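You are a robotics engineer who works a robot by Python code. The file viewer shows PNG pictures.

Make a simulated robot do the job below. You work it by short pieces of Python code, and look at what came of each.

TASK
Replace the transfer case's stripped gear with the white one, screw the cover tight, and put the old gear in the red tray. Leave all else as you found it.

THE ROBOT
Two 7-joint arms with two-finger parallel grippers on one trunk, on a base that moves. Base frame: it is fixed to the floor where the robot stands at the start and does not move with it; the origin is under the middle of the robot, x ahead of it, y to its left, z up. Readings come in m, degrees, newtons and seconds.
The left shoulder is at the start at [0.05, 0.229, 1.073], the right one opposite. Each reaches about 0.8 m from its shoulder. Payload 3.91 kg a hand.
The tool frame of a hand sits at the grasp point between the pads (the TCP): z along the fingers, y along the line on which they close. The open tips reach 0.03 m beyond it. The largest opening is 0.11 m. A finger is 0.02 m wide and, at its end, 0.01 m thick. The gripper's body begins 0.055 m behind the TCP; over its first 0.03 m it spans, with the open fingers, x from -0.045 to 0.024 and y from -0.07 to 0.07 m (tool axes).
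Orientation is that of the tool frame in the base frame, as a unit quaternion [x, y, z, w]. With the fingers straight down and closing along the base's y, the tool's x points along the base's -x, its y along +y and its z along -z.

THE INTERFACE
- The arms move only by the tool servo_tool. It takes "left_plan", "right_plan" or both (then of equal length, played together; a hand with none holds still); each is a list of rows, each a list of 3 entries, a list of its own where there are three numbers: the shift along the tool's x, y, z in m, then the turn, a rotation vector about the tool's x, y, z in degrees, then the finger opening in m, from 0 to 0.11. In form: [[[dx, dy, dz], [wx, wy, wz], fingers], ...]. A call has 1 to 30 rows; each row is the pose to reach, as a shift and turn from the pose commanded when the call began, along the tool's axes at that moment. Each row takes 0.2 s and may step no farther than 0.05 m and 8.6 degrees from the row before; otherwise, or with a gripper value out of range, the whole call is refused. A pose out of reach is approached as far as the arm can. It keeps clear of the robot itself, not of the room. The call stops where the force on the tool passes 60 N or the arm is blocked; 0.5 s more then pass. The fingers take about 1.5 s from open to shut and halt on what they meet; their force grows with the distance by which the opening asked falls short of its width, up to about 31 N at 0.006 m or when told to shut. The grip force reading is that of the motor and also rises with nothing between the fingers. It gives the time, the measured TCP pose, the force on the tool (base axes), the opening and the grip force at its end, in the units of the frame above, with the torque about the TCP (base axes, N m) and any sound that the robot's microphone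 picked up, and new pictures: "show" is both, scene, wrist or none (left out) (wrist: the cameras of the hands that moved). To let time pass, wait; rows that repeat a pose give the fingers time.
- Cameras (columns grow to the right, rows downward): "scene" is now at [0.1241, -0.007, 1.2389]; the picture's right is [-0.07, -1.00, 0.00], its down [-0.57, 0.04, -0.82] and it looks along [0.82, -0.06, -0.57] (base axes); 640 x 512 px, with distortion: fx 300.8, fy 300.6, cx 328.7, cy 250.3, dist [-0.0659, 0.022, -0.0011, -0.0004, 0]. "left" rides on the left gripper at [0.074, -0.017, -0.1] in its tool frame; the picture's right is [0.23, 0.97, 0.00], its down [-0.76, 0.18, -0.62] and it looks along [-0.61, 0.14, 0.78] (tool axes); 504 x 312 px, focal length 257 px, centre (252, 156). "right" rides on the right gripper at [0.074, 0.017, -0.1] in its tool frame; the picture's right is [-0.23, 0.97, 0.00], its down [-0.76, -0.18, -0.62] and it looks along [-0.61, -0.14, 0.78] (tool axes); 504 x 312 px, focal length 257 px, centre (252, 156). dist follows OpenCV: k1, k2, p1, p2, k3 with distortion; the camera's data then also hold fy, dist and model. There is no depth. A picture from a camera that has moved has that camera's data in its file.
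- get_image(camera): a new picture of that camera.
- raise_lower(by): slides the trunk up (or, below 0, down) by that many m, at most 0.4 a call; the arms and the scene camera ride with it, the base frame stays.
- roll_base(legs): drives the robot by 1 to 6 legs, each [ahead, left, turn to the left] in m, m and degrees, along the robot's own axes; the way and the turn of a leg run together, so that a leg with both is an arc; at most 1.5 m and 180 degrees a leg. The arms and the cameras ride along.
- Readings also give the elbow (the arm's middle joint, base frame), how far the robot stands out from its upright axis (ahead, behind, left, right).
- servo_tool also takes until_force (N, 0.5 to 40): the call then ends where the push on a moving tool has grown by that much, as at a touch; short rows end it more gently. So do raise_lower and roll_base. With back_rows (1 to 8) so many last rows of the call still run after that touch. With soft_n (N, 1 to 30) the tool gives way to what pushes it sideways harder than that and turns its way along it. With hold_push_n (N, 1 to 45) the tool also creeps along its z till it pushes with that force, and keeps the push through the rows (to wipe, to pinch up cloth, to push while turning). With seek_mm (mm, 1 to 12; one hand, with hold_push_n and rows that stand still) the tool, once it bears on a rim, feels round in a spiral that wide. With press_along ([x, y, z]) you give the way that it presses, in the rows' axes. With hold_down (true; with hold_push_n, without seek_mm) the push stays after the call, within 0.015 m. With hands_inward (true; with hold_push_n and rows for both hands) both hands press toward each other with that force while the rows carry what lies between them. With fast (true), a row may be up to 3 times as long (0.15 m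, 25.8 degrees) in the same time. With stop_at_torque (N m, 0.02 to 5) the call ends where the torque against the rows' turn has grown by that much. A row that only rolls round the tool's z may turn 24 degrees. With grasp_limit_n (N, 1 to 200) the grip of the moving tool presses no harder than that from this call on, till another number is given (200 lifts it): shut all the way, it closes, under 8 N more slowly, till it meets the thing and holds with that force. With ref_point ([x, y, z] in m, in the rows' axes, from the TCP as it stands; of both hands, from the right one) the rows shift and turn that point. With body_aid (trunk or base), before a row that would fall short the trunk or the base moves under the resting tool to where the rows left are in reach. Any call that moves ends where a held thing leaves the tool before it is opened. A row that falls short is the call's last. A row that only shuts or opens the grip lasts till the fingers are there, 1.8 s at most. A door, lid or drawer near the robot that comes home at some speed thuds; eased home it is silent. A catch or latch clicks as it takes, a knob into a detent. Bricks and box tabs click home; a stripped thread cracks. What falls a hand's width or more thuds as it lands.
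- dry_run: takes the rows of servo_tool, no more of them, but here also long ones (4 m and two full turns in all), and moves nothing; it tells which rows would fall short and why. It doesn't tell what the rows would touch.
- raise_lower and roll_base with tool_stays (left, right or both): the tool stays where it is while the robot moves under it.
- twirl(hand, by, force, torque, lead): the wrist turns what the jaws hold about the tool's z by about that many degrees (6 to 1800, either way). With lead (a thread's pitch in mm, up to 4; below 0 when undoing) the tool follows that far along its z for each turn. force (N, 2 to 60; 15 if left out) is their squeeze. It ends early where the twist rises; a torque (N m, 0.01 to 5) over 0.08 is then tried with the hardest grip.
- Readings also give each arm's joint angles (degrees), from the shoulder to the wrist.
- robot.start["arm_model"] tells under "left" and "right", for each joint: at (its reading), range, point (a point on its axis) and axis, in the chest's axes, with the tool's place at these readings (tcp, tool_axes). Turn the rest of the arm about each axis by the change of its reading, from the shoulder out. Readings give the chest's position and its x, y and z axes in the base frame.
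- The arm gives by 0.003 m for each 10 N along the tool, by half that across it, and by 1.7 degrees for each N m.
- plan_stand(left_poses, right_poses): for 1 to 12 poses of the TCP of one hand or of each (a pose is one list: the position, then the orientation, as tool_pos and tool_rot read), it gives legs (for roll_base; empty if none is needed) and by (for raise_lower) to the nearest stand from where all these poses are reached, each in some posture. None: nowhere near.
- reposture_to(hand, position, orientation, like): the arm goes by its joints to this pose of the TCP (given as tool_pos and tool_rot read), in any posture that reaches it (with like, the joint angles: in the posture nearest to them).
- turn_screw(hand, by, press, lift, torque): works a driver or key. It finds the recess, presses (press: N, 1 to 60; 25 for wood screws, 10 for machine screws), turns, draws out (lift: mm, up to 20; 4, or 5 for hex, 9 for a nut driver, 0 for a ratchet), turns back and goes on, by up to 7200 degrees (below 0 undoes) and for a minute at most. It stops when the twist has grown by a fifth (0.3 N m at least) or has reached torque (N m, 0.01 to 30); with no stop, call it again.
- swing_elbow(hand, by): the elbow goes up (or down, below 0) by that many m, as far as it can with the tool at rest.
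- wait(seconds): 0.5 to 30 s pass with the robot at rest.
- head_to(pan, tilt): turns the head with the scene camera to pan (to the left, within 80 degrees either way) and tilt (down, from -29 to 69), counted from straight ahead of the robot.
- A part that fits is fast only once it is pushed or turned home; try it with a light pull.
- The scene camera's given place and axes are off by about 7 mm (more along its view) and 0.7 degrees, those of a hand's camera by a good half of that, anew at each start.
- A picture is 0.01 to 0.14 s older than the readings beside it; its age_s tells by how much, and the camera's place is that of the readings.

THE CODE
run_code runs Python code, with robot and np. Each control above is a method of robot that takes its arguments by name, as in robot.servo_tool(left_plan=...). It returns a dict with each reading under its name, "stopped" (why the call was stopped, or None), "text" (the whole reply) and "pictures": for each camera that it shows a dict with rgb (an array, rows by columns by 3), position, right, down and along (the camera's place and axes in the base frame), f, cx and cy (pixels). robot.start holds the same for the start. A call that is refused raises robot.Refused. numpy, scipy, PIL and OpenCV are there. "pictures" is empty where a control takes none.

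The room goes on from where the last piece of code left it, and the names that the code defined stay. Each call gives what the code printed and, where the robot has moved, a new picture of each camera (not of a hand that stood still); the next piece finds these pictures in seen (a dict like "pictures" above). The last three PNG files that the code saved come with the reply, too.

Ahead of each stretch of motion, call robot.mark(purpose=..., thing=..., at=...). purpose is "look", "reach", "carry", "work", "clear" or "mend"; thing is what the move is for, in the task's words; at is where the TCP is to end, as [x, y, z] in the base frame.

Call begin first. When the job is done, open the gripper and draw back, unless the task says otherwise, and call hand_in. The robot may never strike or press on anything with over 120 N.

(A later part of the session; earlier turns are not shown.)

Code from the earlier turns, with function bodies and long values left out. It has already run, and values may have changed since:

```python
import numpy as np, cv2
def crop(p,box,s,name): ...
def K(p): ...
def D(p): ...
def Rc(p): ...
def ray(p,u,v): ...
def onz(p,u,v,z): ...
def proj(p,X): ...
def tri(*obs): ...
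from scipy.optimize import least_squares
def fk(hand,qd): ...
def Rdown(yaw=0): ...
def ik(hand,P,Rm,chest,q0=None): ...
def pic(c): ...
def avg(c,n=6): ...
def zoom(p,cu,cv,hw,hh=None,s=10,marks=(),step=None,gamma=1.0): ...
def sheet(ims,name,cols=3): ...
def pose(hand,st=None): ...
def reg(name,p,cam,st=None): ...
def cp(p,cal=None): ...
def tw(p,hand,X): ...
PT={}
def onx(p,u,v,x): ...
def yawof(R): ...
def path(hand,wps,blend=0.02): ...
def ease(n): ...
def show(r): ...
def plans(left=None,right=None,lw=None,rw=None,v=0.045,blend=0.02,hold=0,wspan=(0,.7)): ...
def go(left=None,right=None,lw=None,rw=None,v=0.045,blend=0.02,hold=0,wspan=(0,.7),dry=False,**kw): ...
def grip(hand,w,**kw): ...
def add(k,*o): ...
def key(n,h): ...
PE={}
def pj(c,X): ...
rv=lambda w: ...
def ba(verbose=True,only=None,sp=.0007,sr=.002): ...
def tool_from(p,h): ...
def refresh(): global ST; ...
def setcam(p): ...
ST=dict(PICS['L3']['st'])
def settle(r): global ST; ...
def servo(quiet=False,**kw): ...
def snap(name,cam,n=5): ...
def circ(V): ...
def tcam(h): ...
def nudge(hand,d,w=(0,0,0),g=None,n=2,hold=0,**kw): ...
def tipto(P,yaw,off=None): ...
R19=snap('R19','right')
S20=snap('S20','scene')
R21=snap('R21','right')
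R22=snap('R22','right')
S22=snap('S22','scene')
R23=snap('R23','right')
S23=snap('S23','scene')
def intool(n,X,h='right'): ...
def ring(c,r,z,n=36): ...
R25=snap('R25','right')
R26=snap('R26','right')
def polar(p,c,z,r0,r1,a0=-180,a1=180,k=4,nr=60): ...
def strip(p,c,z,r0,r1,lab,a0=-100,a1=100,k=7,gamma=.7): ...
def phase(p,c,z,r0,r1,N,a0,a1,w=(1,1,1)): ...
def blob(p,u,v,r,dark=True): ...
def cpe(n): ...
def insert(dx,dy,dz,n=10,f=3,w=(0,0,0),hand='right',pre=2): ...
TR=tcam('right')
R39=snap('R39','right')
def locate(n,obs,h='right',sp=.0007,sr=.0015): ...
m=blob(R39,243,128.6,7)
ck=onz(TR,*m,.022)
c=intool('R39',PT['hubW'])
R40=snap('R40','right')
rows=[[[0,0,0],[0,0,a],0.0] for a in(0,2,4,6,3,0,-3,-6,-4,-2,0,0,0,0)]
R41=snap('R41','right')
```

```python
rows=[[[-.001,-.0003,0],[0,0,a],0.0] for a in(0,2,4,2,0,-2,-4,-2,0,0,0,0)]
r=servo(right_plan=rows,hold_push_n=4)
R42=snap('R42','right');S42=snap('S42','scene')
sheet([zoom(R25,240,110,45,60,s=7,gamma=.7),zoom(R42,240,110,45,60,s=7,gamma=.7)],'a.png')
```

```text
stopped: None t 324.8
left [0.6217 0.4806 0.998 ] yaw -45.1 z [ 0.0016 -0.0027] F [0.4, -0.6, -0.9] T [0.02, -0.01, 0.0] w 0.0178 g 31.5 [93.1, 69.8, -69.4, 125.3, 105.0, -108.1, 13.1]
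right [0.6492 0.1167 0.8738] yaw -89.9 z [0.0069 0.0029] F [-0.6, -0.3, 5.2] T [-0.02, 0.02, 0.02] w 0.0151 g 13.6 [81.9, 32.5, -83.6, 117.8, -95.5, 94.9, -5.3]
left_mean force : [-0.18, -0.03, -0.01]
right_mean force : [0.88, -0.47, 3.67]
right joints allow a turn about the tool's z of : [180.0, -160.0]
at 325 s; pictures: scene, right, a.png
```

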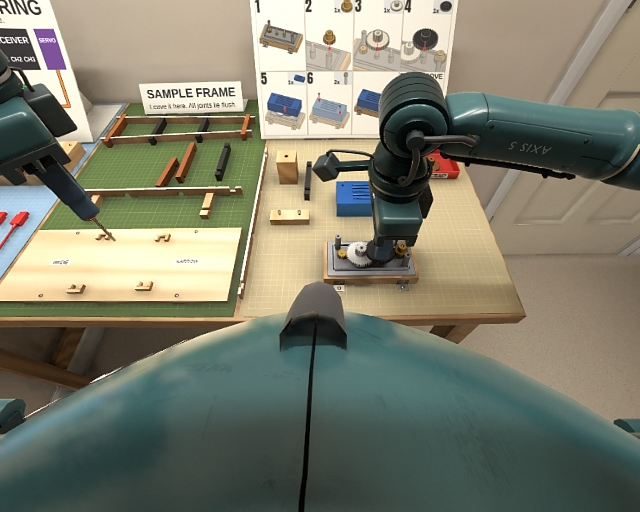

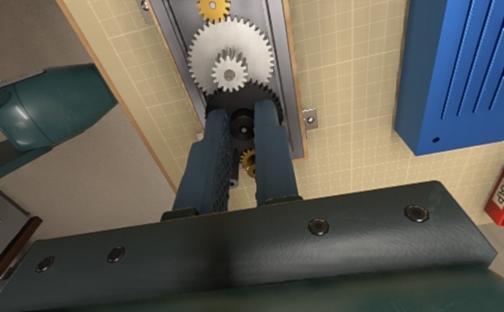

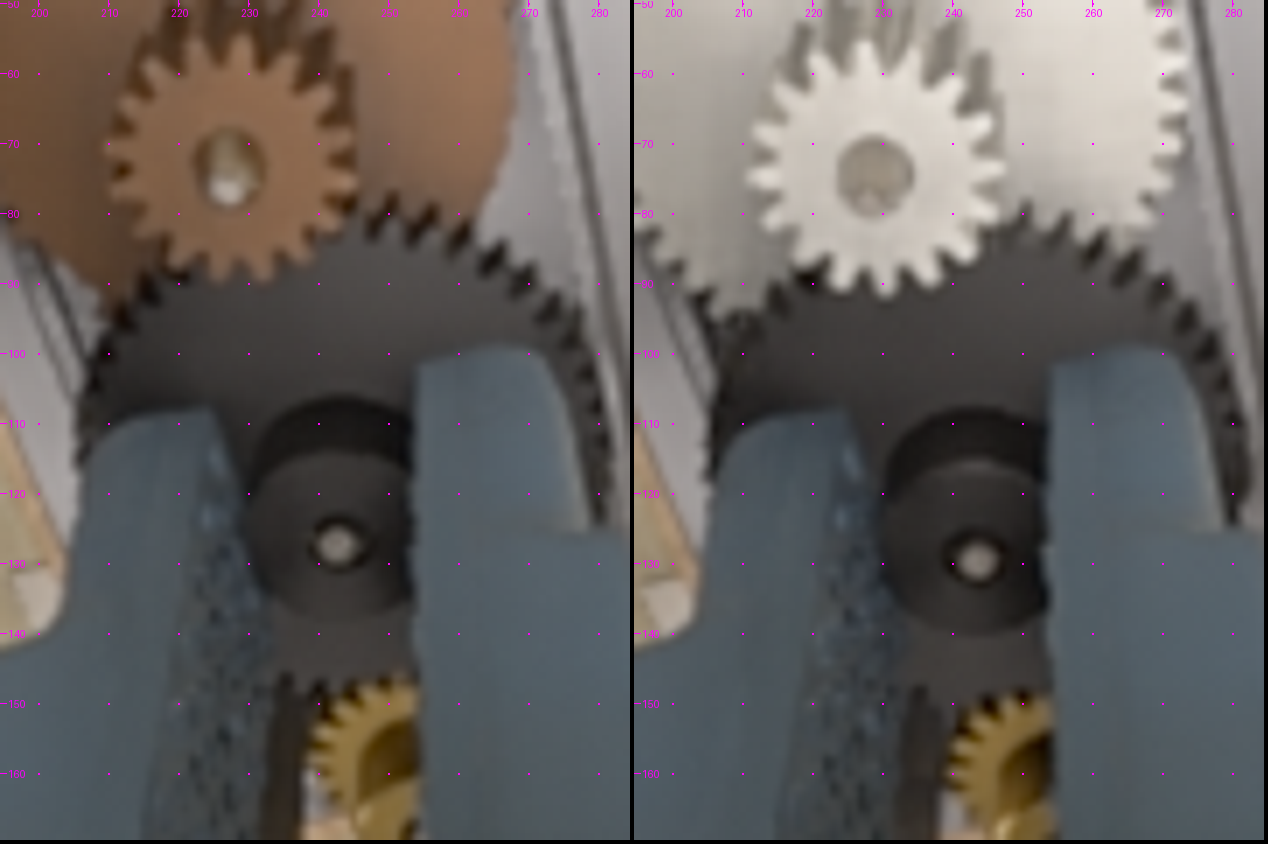

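```python
robot.mark(purpose='clear',thing='black gear',at=[.649,.115,.905])
servo(right_plan=[[[0,0,-.001],[0,0,0],0.028]],quiet=True)
t,R=pose('right');g=np.array([.7855,.1192,.8425])
robot.mark(purpose='reach',thing='cover',at=g.tolist())
go(right=[(t+[0,0,.033],None),([g[0],g[1],.90],-89.6),(g,-89.6)],v=.035,blend=.015,rw=.076,wspan=(.1,.65))
R43=snap('R43','right');S43=snap('S43','scene',10)
sheet([zoom(S23,372,255,50,28,s=11,gamma=.8),zoom(S43,372,255,50,28,s=11,gamma=.8)],'a.png',1)
print(blob(R22,257,31,9),blob(R23,256,31,9),blob(R43,256,31,9))
```

```text
stopped: None t 327.6
left [0.622  0.4804 0.998 ] yaw -45.1 z [ 0.0006 -0.0023] F [-0.3, 0.4, -0.5] T [0.01, 0.02, -0.02] w 0.0178 g 30.8 [93.1, 69.8, -69.4, 125.3, 105.0, -108.1, 13.1]
right [0.7846 0.1183 0.8419] yaw -89.9 z [ 0.0067 -0.0015] F [-0.8, 0.9, -0.1] T [0.0, -0.02, 0.01] w 0.0757 g 0.1 [80.8, 23.1, -84.8, 84.5, -98.9, 90.5, -29.2]
right joints allow a turn about the tool's z of : [200.0, -140.0]
[256.82  31.73] [255.9   31.81] [256.68  28.96]
at 328 s; pictures: scene, right, a.png
```

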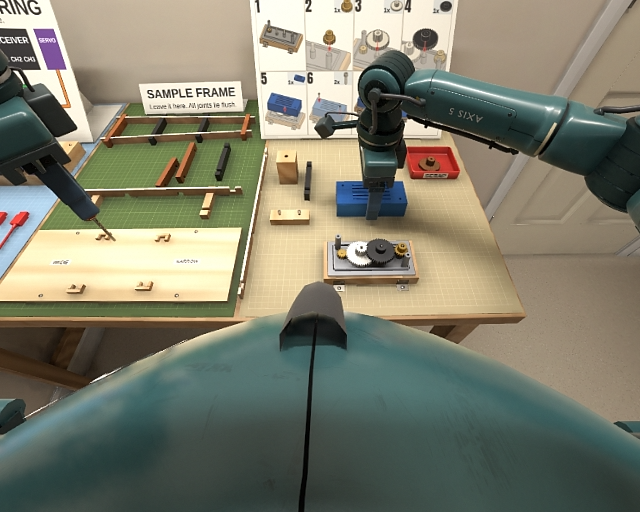

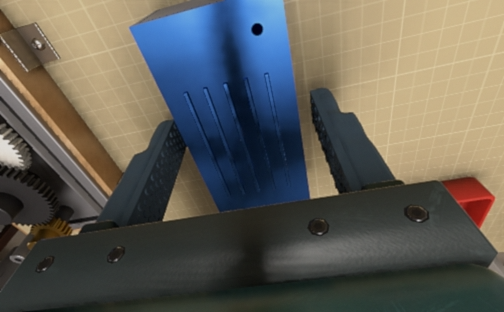

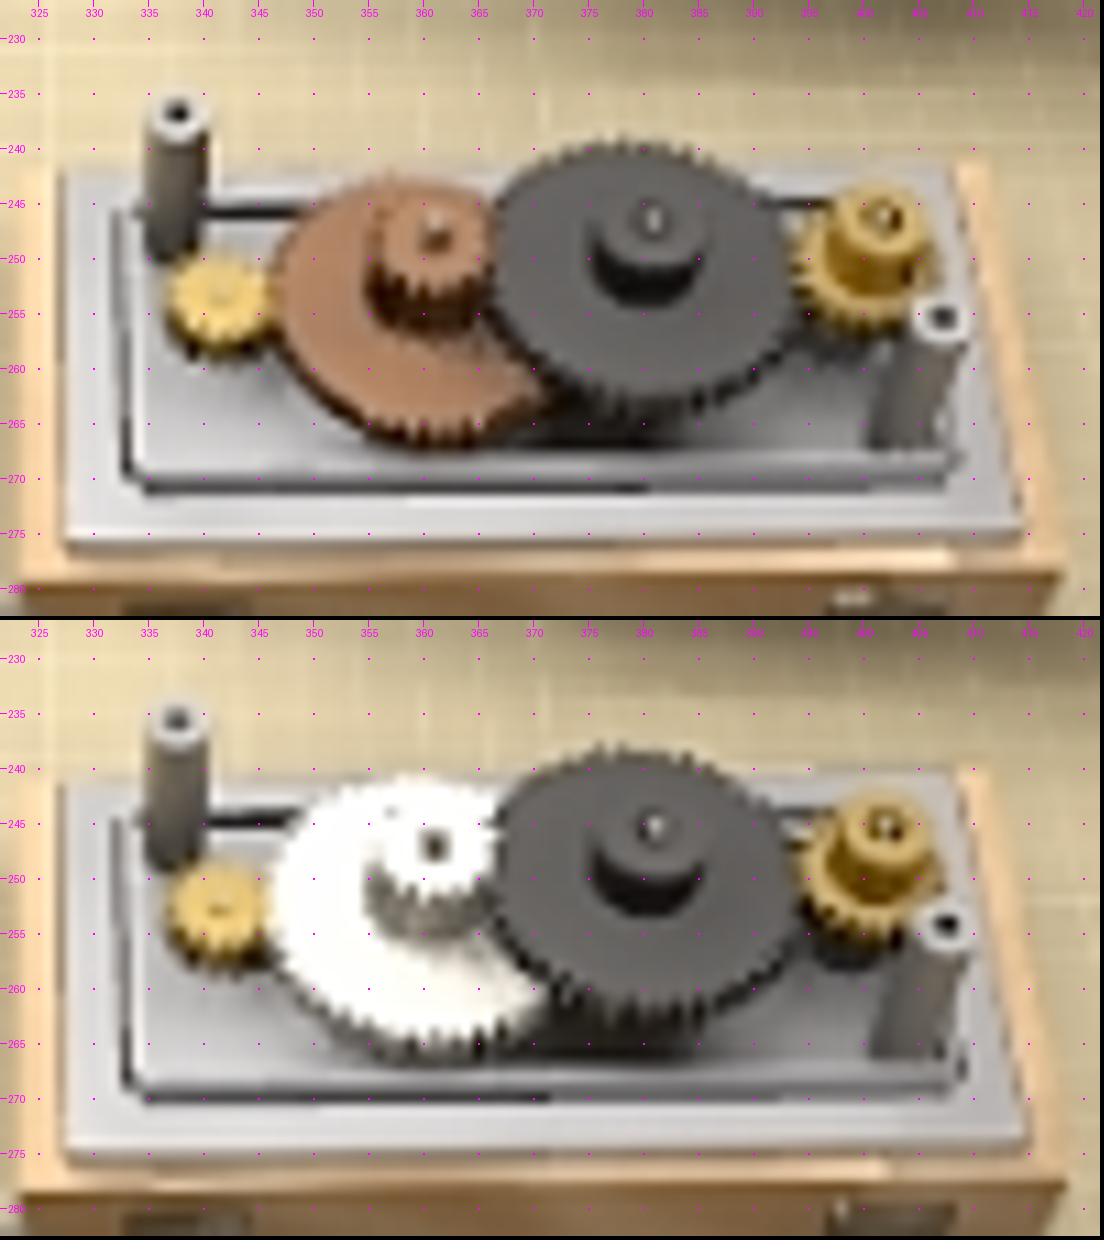

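```python
grip('right',0.0,grasp_limit_n=20)
assert .052<ST['right_width']<.06
t,R=pose('right');g=np.array([.6490,.1298,.8655])
robot.mark(purpose='carry',thing='cover',at=g.tolist())
go(right=[(t+[0,0,.075],None),([g[0],g[1],.92],-89.55),([g[0],g[1],.902],-89.55)],v=.035,blend=.012)
t,R=pose('right');assert np.linalg.norm(t[:2]-g[:2])<.0025
go(right=[([g[0],g[1],.871],-89.55)],v=.005,until_force=4)
R44=snap('R44','right');S44=snap('S44','scene',10)
sheet([zoom(R22,230,80,110,80,s=4,gamma=.8),zoom(R44,230,80,110,80,s=4,gamma=.8)],'a.png',2)
sheet([zoom(S22,372,255,50,28,s=11,gamma=.8),zoom(S44,372,255,50,28,s=11,gamma=.8)],'b.png',1)
print(blob(R44,256,29,9))
```

```text
stopped: None t 328.8
left [0.622  0.4805 0.9979] yaw -45.1 z [ 0.0006 -0.0023] F [-0.4, -0.1, -0.1] T [0.01, 0.0, -0.02] w 0.0178 g 30.9 [93.1, 69.8, -69.4, 125.3, 105.0, -108.1, 13.1]
right [0.7845 0.1191 0.8431] yaw -89.4 z [ 0.0055 -0.0003] F [-0.3, 0.5, 0.0] T [0.03, -0.04, -0.02] w 0.0579 g 17.3 [80.9, 23.0, -84.8, 84.4, -98.8, 90.6, -29.5]
left_mean force : [0.32, -0.23, -0.51]
right_mean force : [0.03, 0.37, -0.1]
right joints allow a turn about the tool's z of : [200.0, -140.0]
stopped: None t 331.0
left [0.6221 0.4806 0.9979] yaw -45.1 z [ 0.0005 -0.0023] F [-0.7, -0.3, -0.2] T [0.04, -0.01, -0.01] w 0.0178 g 31.7 [93.1, 69.8, -69.4, 125.3, 105.0, -108.1, 13.1]
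right [0.6504 0.1289 0.9006] yaw -89.5 z [ 0.0005 -0.0002] F [0.3, -0.3, -0.6] T [-0.01, -0.02, -0.02] w 0.0579 g 17.2 [84.1, 29.4, -80.8, 116.0, -92.0, 97.9, -4.4]
right joints allow a turn about the tool's z of : [170.0, -160.0]
stopped: None t 333.0
left [0.6221 0.4805 0.9979] yaw -45.1 z [ 0.0005 -0.0023] F [0.1, 0.2, -0.9] T [0.0, -0.01, 0.01] w 0.0178 g 31.2 [93.1, 69.8, -69.4, 125.3, 105.0, -108.1, 13.1]
right [0.6488 0.1313 0.8714] yaw -89.9 z [-0.0005 -0.0005] F [-0.2, 0.0, -1.6] T [0.01, 0.02, 0.04] w 0.0579 g 17.6 [81.1, 29.5, -83.3, 116.2, -95.9, 95.5, -4.1]
right joints allow a turn about the tool's z of : [180.0, -160.0]
[257.2   30.54]
at 333 s; pictures: scene, right, a.png, b.png
```

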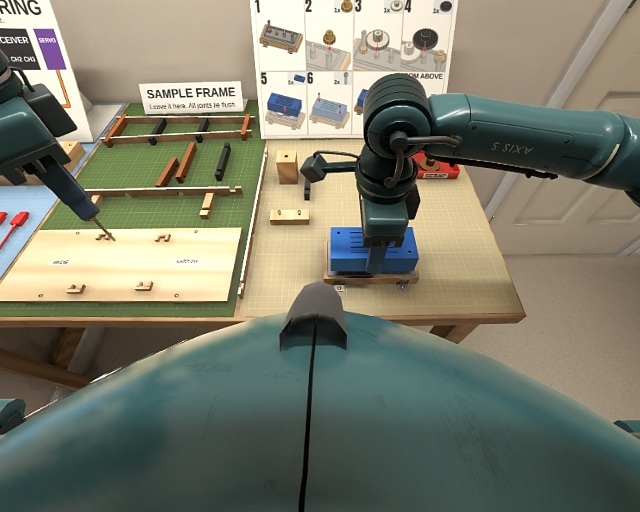

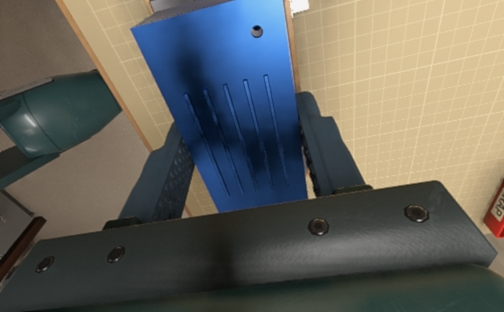

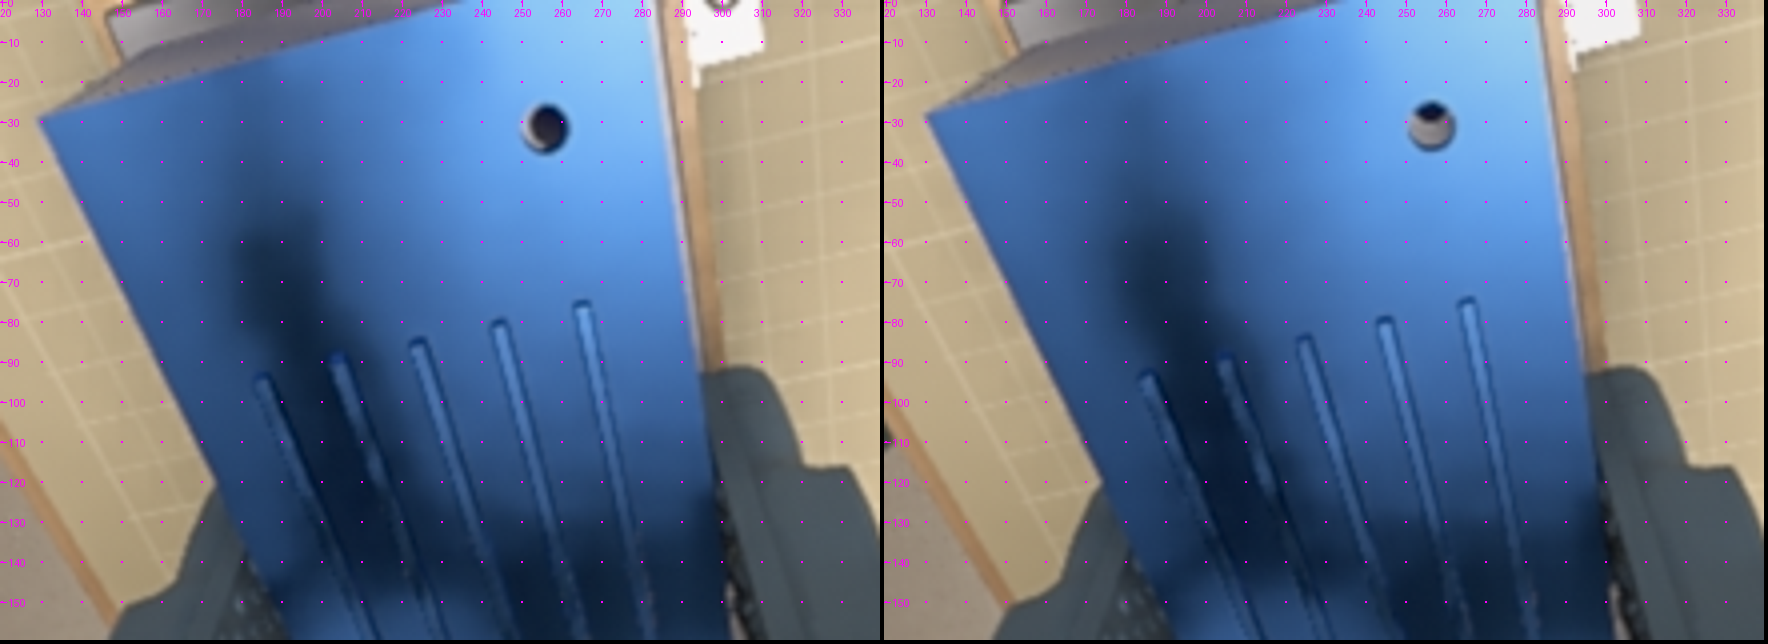

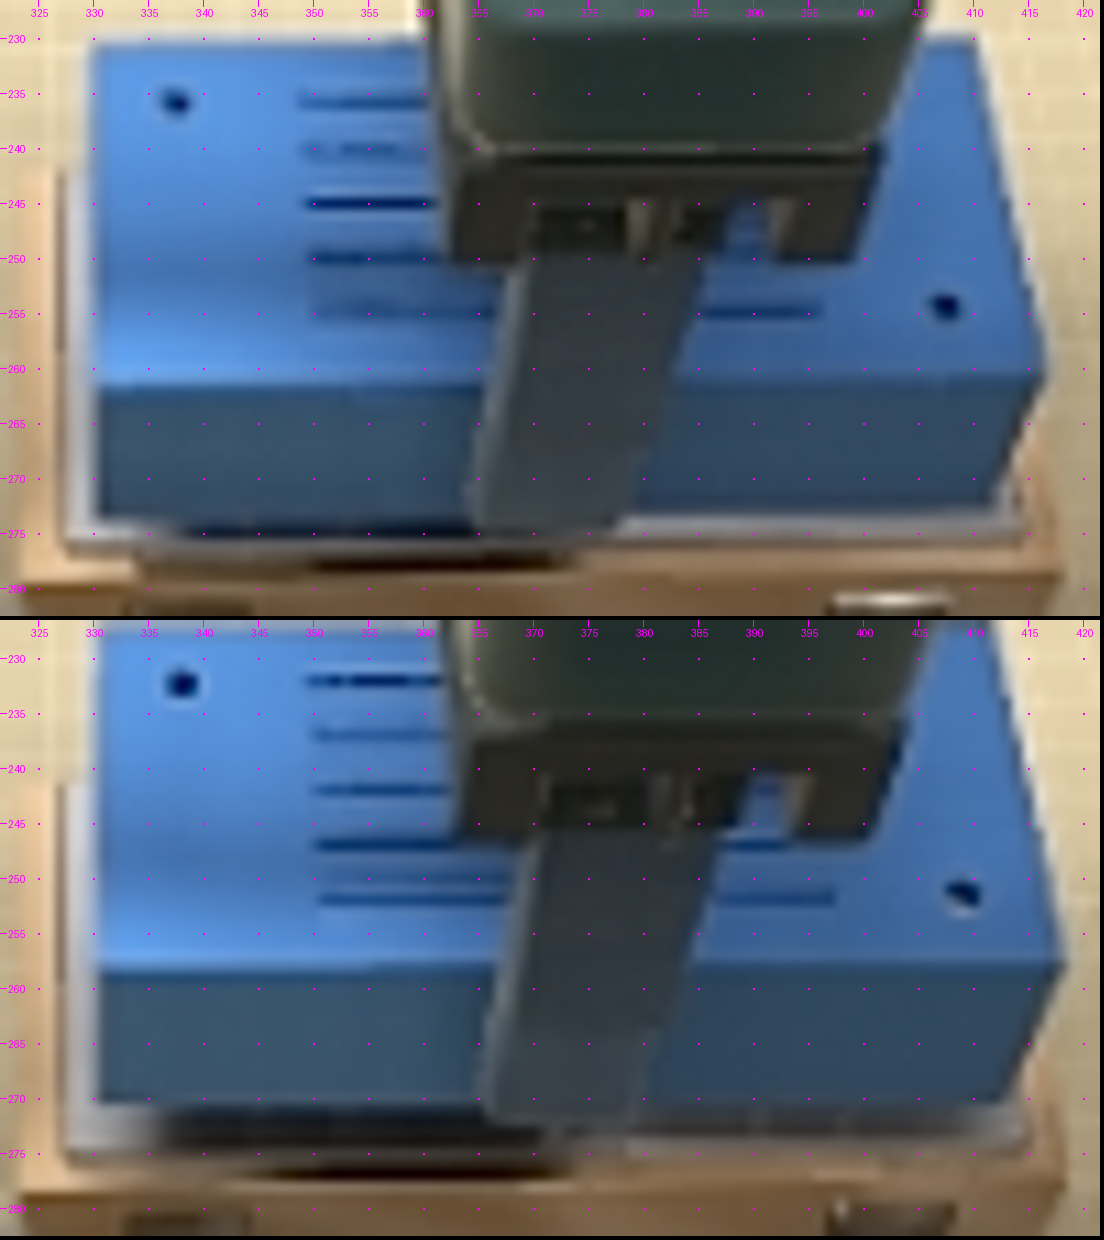

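```python
sheet([zoom(p,256,30,12,s=20) for p in(R21,R22,R44)]+[zoom(p,308,160,24,s=10,gamma=.6) for p in(R21,R22,R44)],'a.png')
print(onz(TR,256.2,31,.0078)*1000,onz(TR,256.2,25.6,.0158)*1000,intool('R44',PT['post1'])*1000)
S=cp('S44');print(onz(S,338,232.2,.8635),onz(S,409,251.2,.8635));S=cp('S43');print(onz(S,337.7,235.7,.8552),onz(S,407.6,254.1,.8552))
```

```text
[49.4876 18.2029  7.8   ] [49.659 18.367 15.8  ] [49.2566 17.8504 16.2836]
[0.6666 0.1804 0.8635] [0.631  0.0781 0.8635]
[0.6663 0.1806 0.8552] [0.6315 0.0782 0.8552]
at 333 s; pictures: a.png
```

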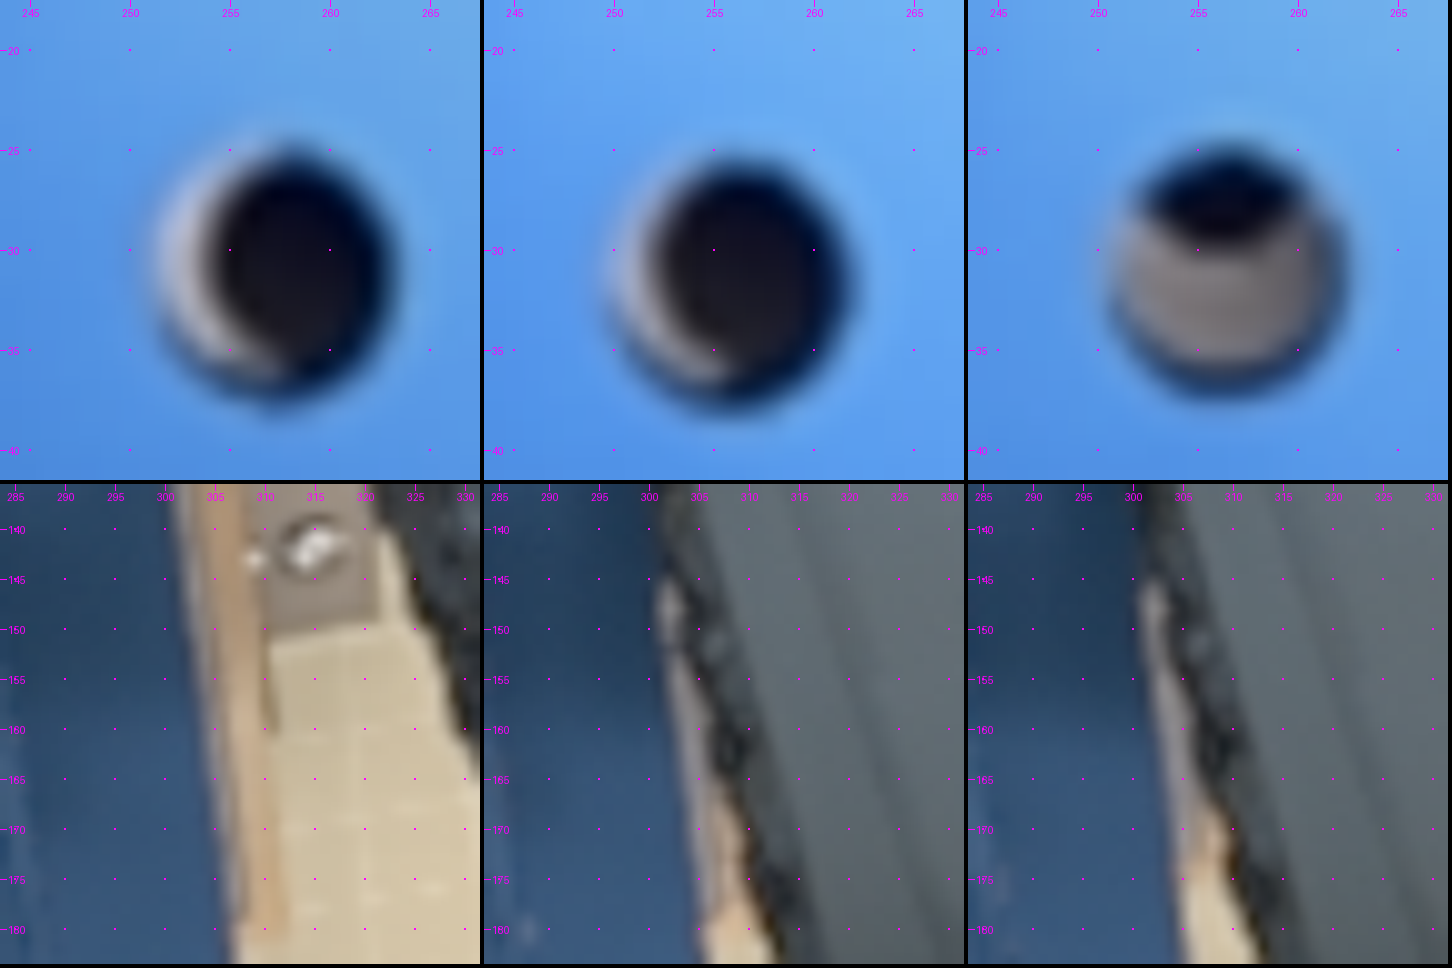

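```python
r=insert(.0002,.0003,.009,n=6,pre=1,f=5,w=(0,0,-.25))
R45=snap('R45','right');S45=snap('S45','scene',10)
sheet([zoom(p,256,30,12,s=20) for p in(R22,R45)]+[zoom(p,155,18,40,18,s=6) for p in(R22,R45)]+[zoom(p,295,18,40,18,s=6) for p in(R22,R45)],'a.png',2)
sheet([zoom(S22,372,255,50,28,s=11,gamma=.8),zoom(S45,372,255,50,28,s=11,gamma=.8)],'b.png',1)
```

```text
stopped: stopped in row 7 (right hand): the force on the tool changed by as much as was asked; the commanded pose now lies on the row's line, as far along as the tool got t 335.0
left [0.6219 0.4805 0.9979] yaw -45.1 z [ 0.0005 -0.0023] F [0.2, 0.4, -0.7] T [-0.02, 0.03, 0.01] w 0.0178 g 30.7 [93.0, 69.8, -69.4, 125.3, 105.0, -108.1, 13.1]
right [0.6485 0.131  0.8664] yaw -89.4 z [0.0016 0.0002] F [-0.7, -0.3, 0.0] T [0.01, -0.02, 0.03] w 0.0579 g 17.6 [80.6, 29.4, -83.7, 116.0, -96.7, 95.0, -4.7]
right joints allow a turn about the tool's z of : [180.0, -160.0]
stopped in row 7 (right hand) : the force on the tool changed by as much as was asked; the commanded pose now lies on the row's line, as far along as the tool got
at 335 s; pictures: scene, right, a.png, b.png
```

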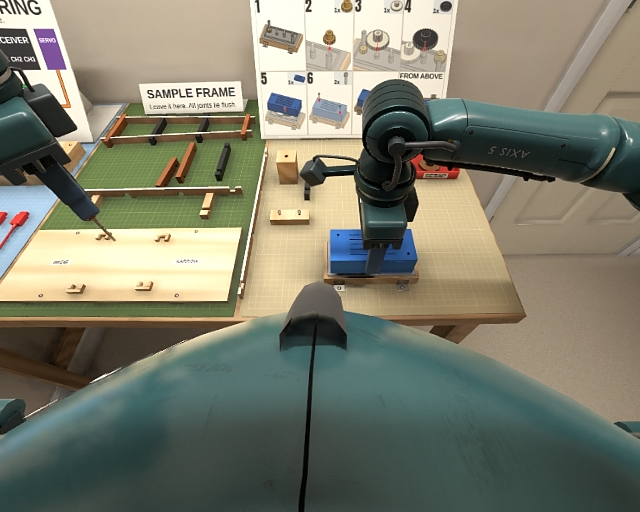

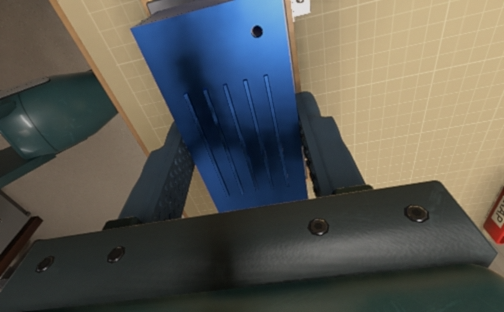

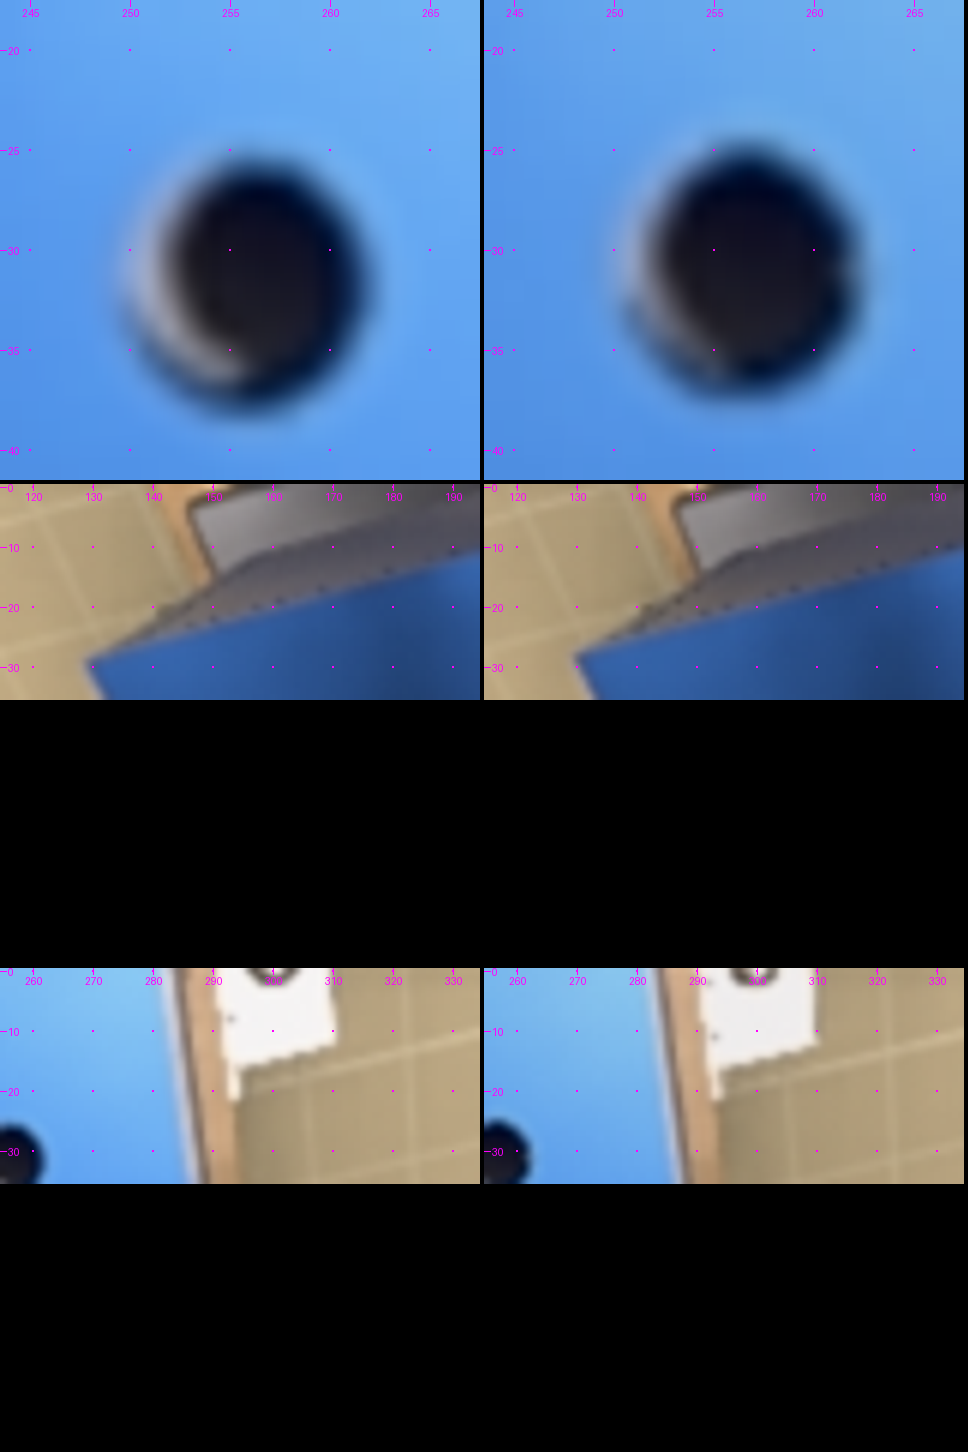

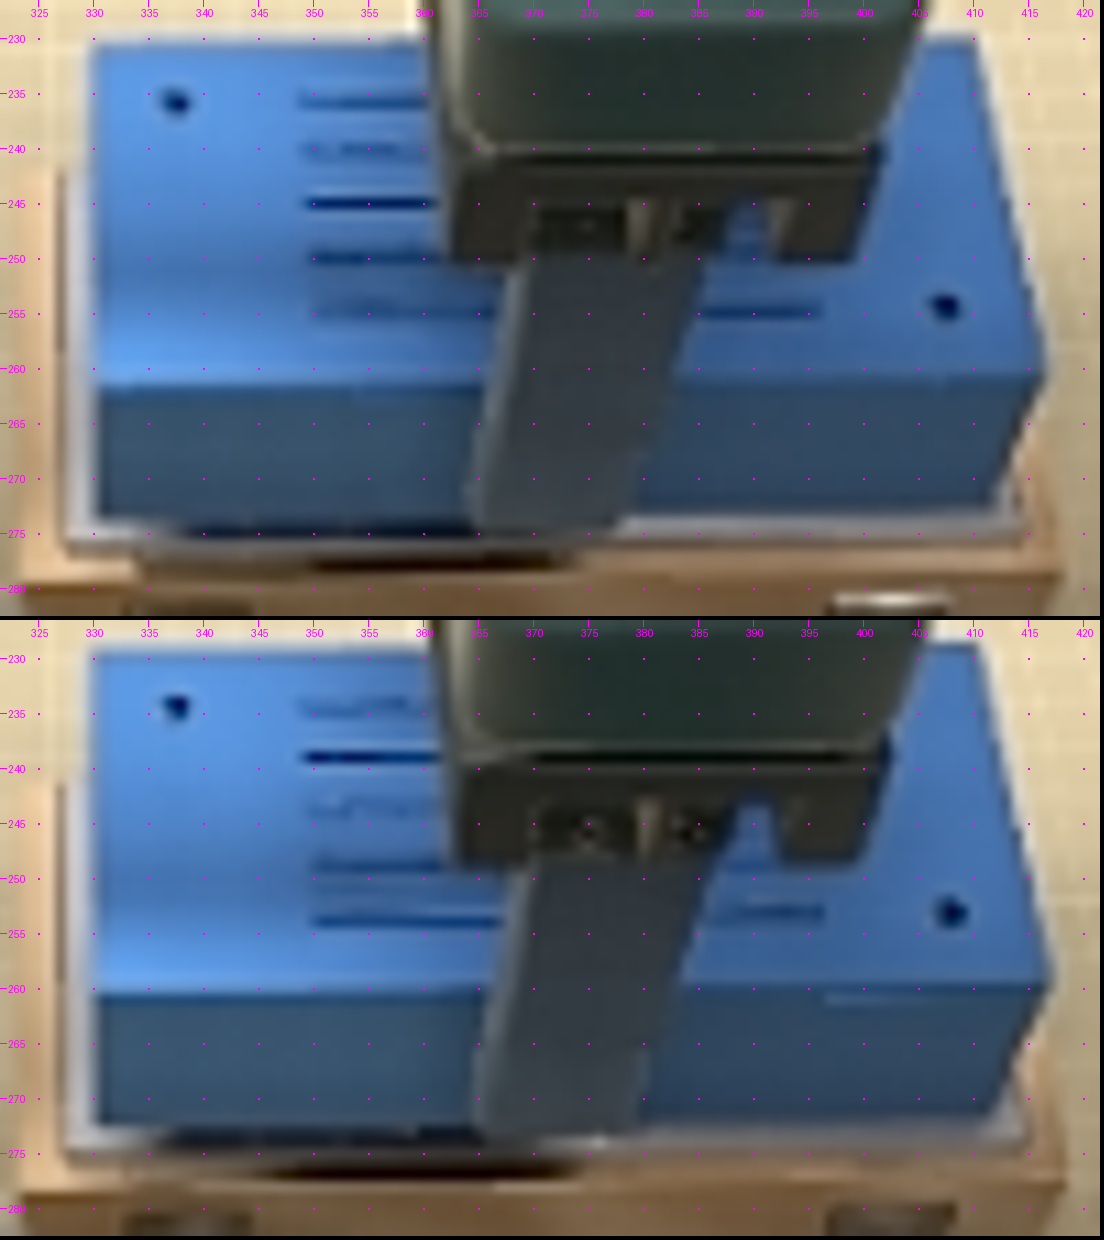

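```python
robot.mark(purpose='clear',thing='cover',at=[.649,.13,.905])
grip('right',0.07,quiet=True)
R46=snap('R46','right')
t,R=pose('right');g=np.array([.7482,.2832,.860])
robot.mark(purpose='reach',thing='cover screw (far left)',at=[g[0],g[1],.851])
go(right=[(t+[0,0,.045],None),([g[0]-.005,g[1]-.008,.905],-3),(g,0)],blend=.015,rw=.016,wspan=(.15,.8))
R47=snap('R47','right');S47=snap('S47','scene',10)
sheet([zoom(R47,225,118,45,25,s=10,marks=[proj(TR,(0,0,z))[0] for z in(.0275,.037)],gamma=.8),zoom(R46,256,30,12,s=20)],'a.png')
sheet([zoom(S20,372,255,50,28,s=11,gamma=.8),zoom(S47,372,255,50,28,s=11,gamma=.8)],'b.png',1)
```

```text
stopped: None t 339.0
left [0.622  0.4804 0.998 ] yaw -45.1 z [ 0.0006 -0.0023] F [0.4, -0.1, 0.1] T [-0.04, -0.01, 0.01] w 0.0178 g 31.4 [93.1, 69.8, -69.4, 125.3, 105.0, -108.1, 13.1]
right [0.7491 0.2831 0.8594] yaw -0.2 z [-0.0068 -0.0003] F [-0.1, -0.3, 0.2] T [-0.03, 0.01, 0.03] w 0.0159 g 0.1 [84.2, -2.8, -86.8, 69.3, -96.3, 91.3, -108.0]
right joints allow a turn about the tool's z of : [280.0, -60.0]
at 339 s; pictures: scene, right, a.png, b.png
```

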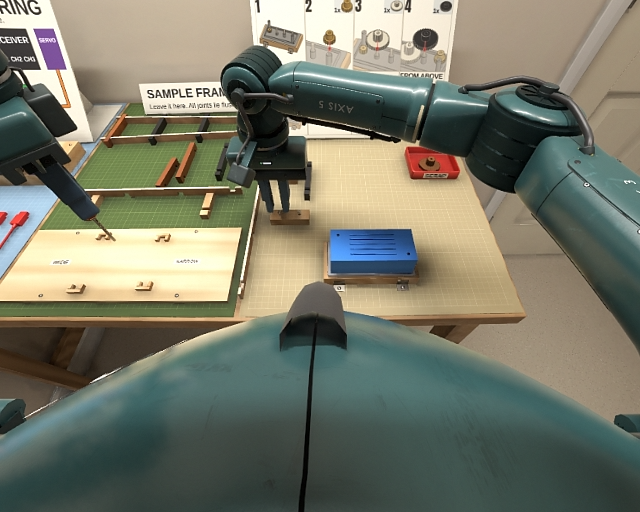

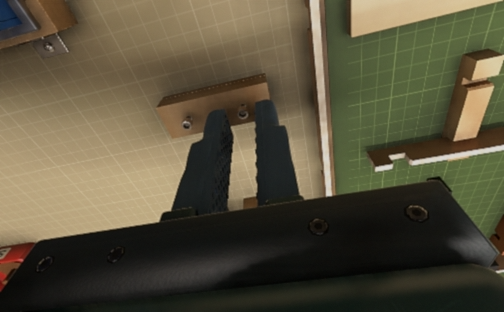

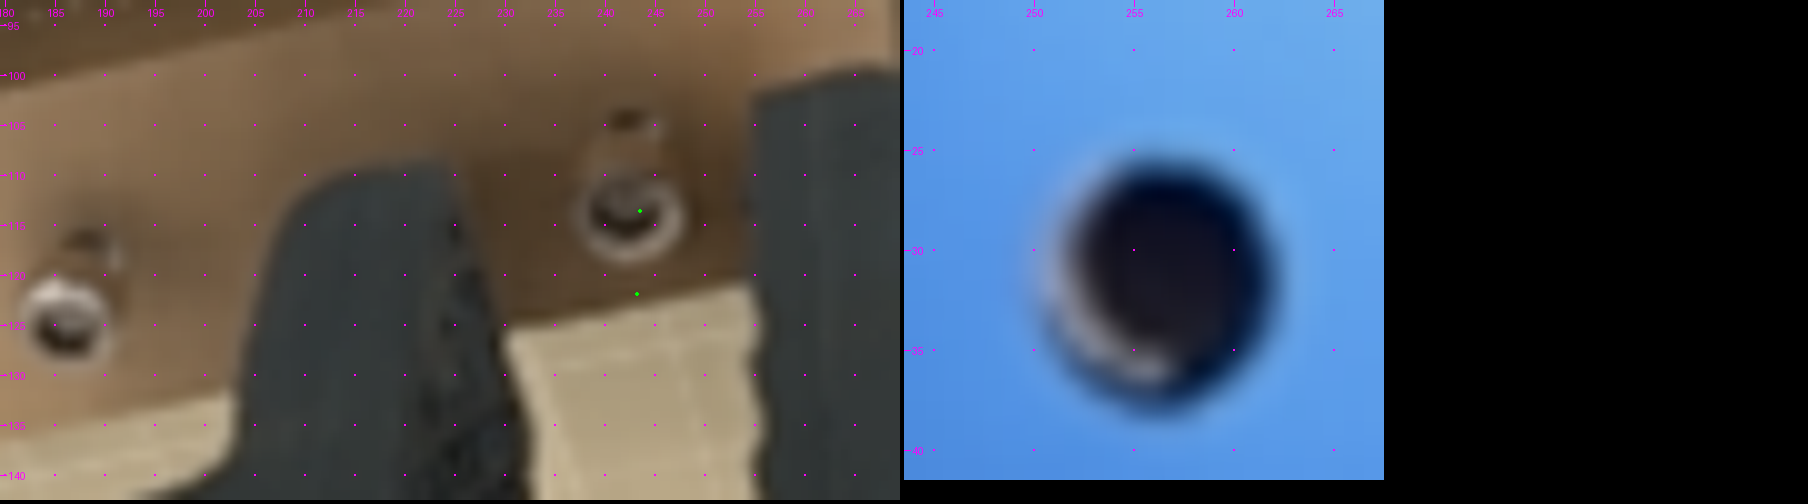

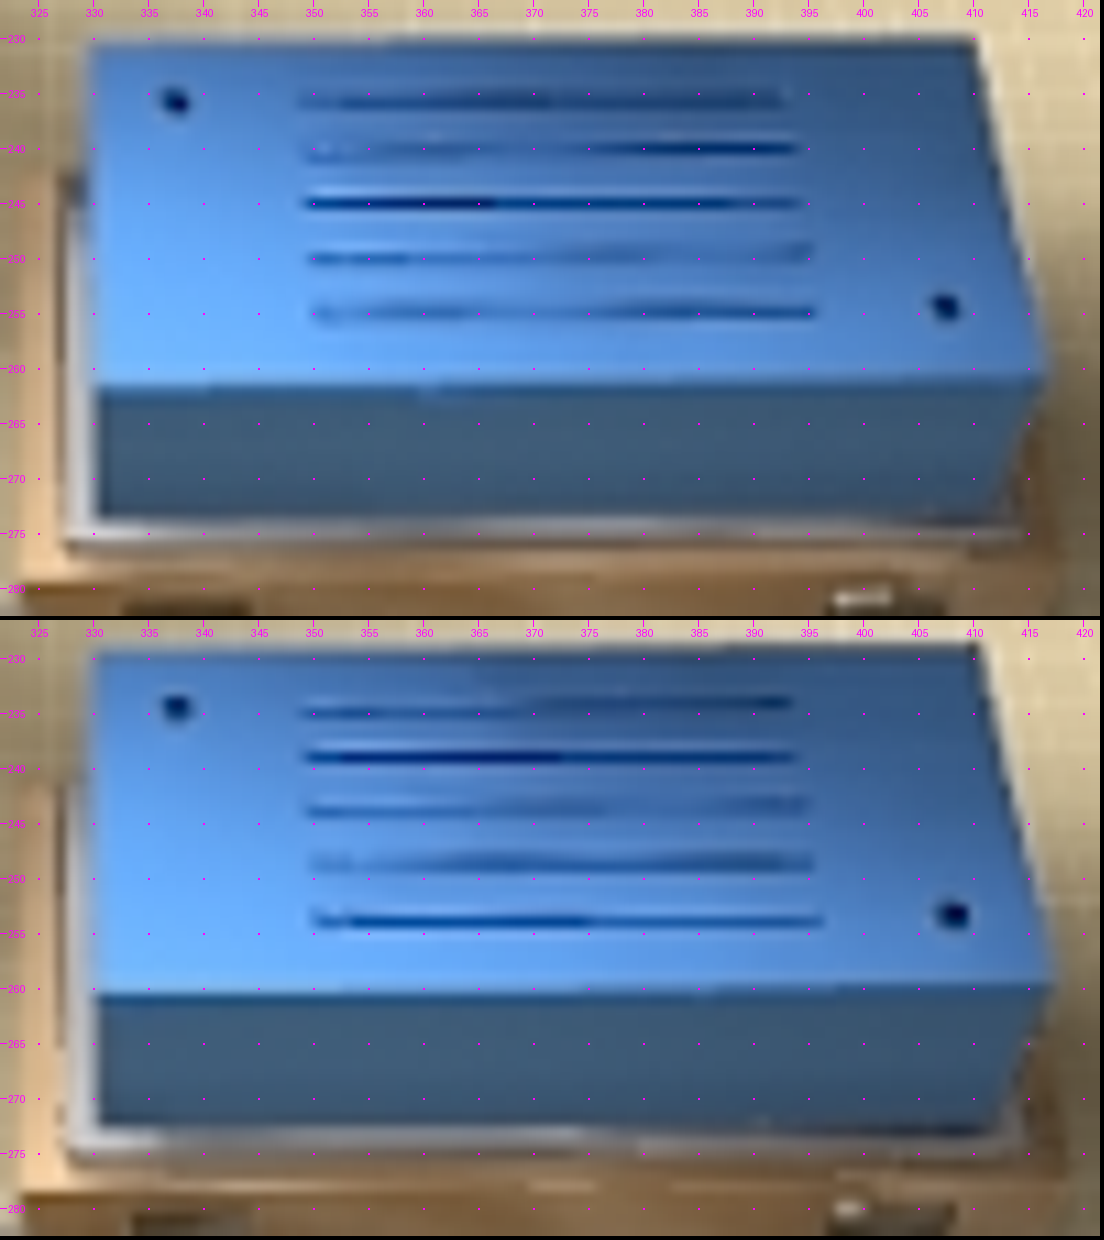

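```python
e=onz(TR,242.4,113.8,.0363);print(e)
nudge('right',[e[0],e[1],.009],n=2,quiet=True)
R48=snap('R48','right')
grip('right',0.0,grasp_limit_n=15)
assert .004<ST['right_width']<.008
t,R=pose('right');p1=PT['post1'].copy();p2=PT['post2'].copy()
robot.mark(purpose='carry',thing='cover screw (far left)',at=[p1[0],p1[1],.892])
go(right=[(t+[0,0,.072],None),([p1[0]+.003,p1[1]+.004,.923],0),([p1[0],p1[1],.909],0)],v=.03,blend=.012)
R49=snap('R49','right',10);S49=snap('S49','scene',10)
sheet([zoom(R48,243,116,15,s=18,gamma=.7,marks=[proj(TR,(0,0,.0272))[0]]),zoom(R49,243,111,15,s=18,gamma=.7),zoom(S49,338,228,15,s=18,gamma=.7)],'a.png')
```

```text
[ 0.0004 -0.0006  0.0363]
stopped: None t 341.0
left [0.622  0.4805 0.9979] yaw -45.1 z [ 0.0006 -0.0023] F [-0.8, -0.7, -0.4] T [-0.05, 0.0, 0.02] w 0.0178 g 30.9 [93.1, 69.8, -69.4, 125.3, 105.0, -108.1, 13.1]
right [0.7492 0.282  0.8505] yaw -0.2 z [-0.0057 -0.0015] F [1.1, 1.1, -0.4] T [0.02, 0.01, -0.03] w 0.0056 g 16.0 [83.4, -2.6, -87.5, 69.4, -96.9, 90.4, -107.8]
left_mean force : [-0.13, -0.2, -0.54]
right_mean force : [-0.12, -0.03, -0.17]
right joints allow a turn about the tool's z of : [280.0, -60.0]
stopped: None t 343.3
left [0.6219 0.4806 0.9979] yaw -45.1 z [ 0.0006 -0.0022] F [-0.3, -0.9, -0.3] T [0.03, 0.0, 0.01] w 0.0178 g 30.7 [93.1, 69.8, -69.4, 125.3, 105.0, -108.1, 13.1]
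right [0.6655 0.1792 0.9098] yaw -0.2 z [0.0012 0.003 ] F [-0.2, 0.2, 0.1] T [0.03, -0.04, 0.0] w 0.0056 g 15.8 [86.8, 19.7, -82.4, 106.9, -91.0, 97.0, -92.8]
right joints allow a turn about the tool's z of : [260.0, -70.0]
at 343 s; pictures: scene, right, a.png
```

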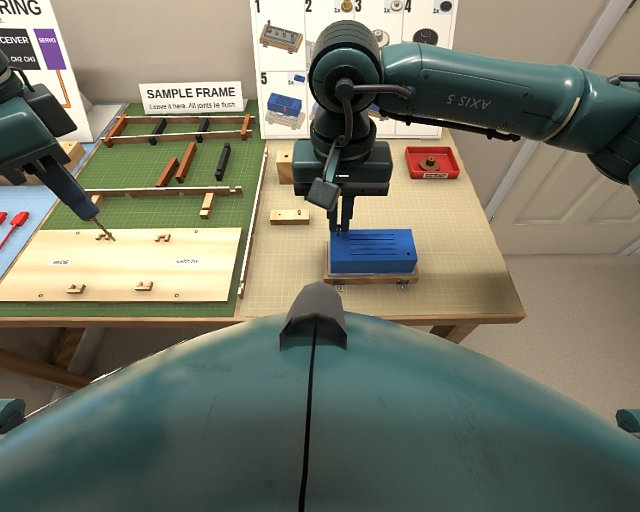

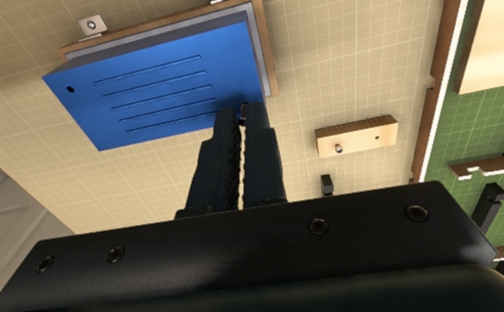

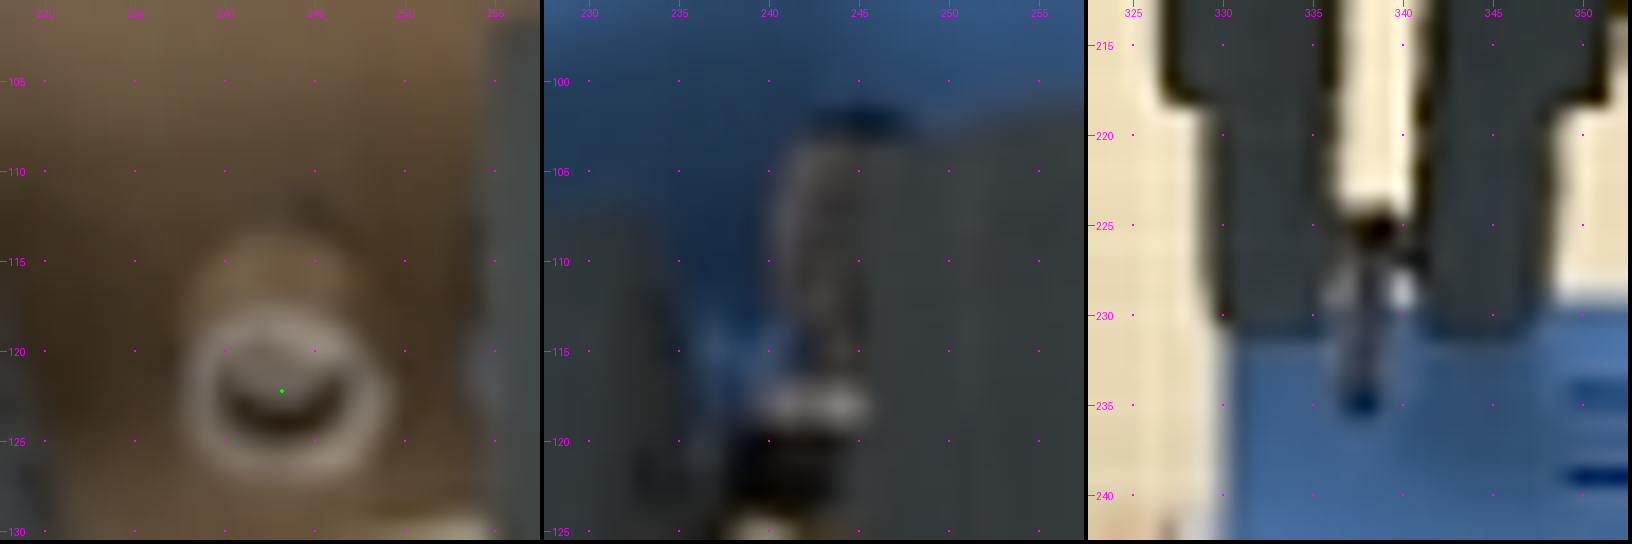

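```python
PT['ch2']=np.array([p2[0],p2[1],PT['cBL'][2]]);PT['ch1']=np.array([p1[0],p1[1],PT['cBL'][2]])
o=dict(ch2=blob(R49,70,89,6),hL=blob(R49,377,138,3),bFR=blob(R49,91.5,24.5,4,False));print(o)
locate('R49',o);print(intool('R49',PT['ch1'])*1000,onz(TR,245.2,104.2,.0515)*1000,onz(TR,243.3,105.3,.0467)*1000)
sheet([zoom(R49,243,108,12,s=24,gamma=.55,marks=ring(np.zeros(3),.0017,.0467,16)+ring(intool('R49',PT['ch1']),.0022,intool('R49',PT['ch1'])[2],24)),zoom(R19,243,108,12,s=24,gamma=.55,marks=ring(np.zeros(3),.0017,.0467,16))]+[zoom(R49,*m,12,s=12,marks=[m]) for m in o.values()],'a.png')
```

```text
{'ch2': array([70., 89.]), 'hL': array([376.66, 137.15]), 'bFR': array([91.55, 24.42])}
res px [ 0.   0.   0.1 -0.2  0.1  0. ] d [-0.3  1.  -0.7]
[-1.3559  0.2301 51.1902] [-1.3883  0.4066 51.5   ] [ 0.5348 -0.2546 46.7   ]
at 343 s; pictures: a.png
```

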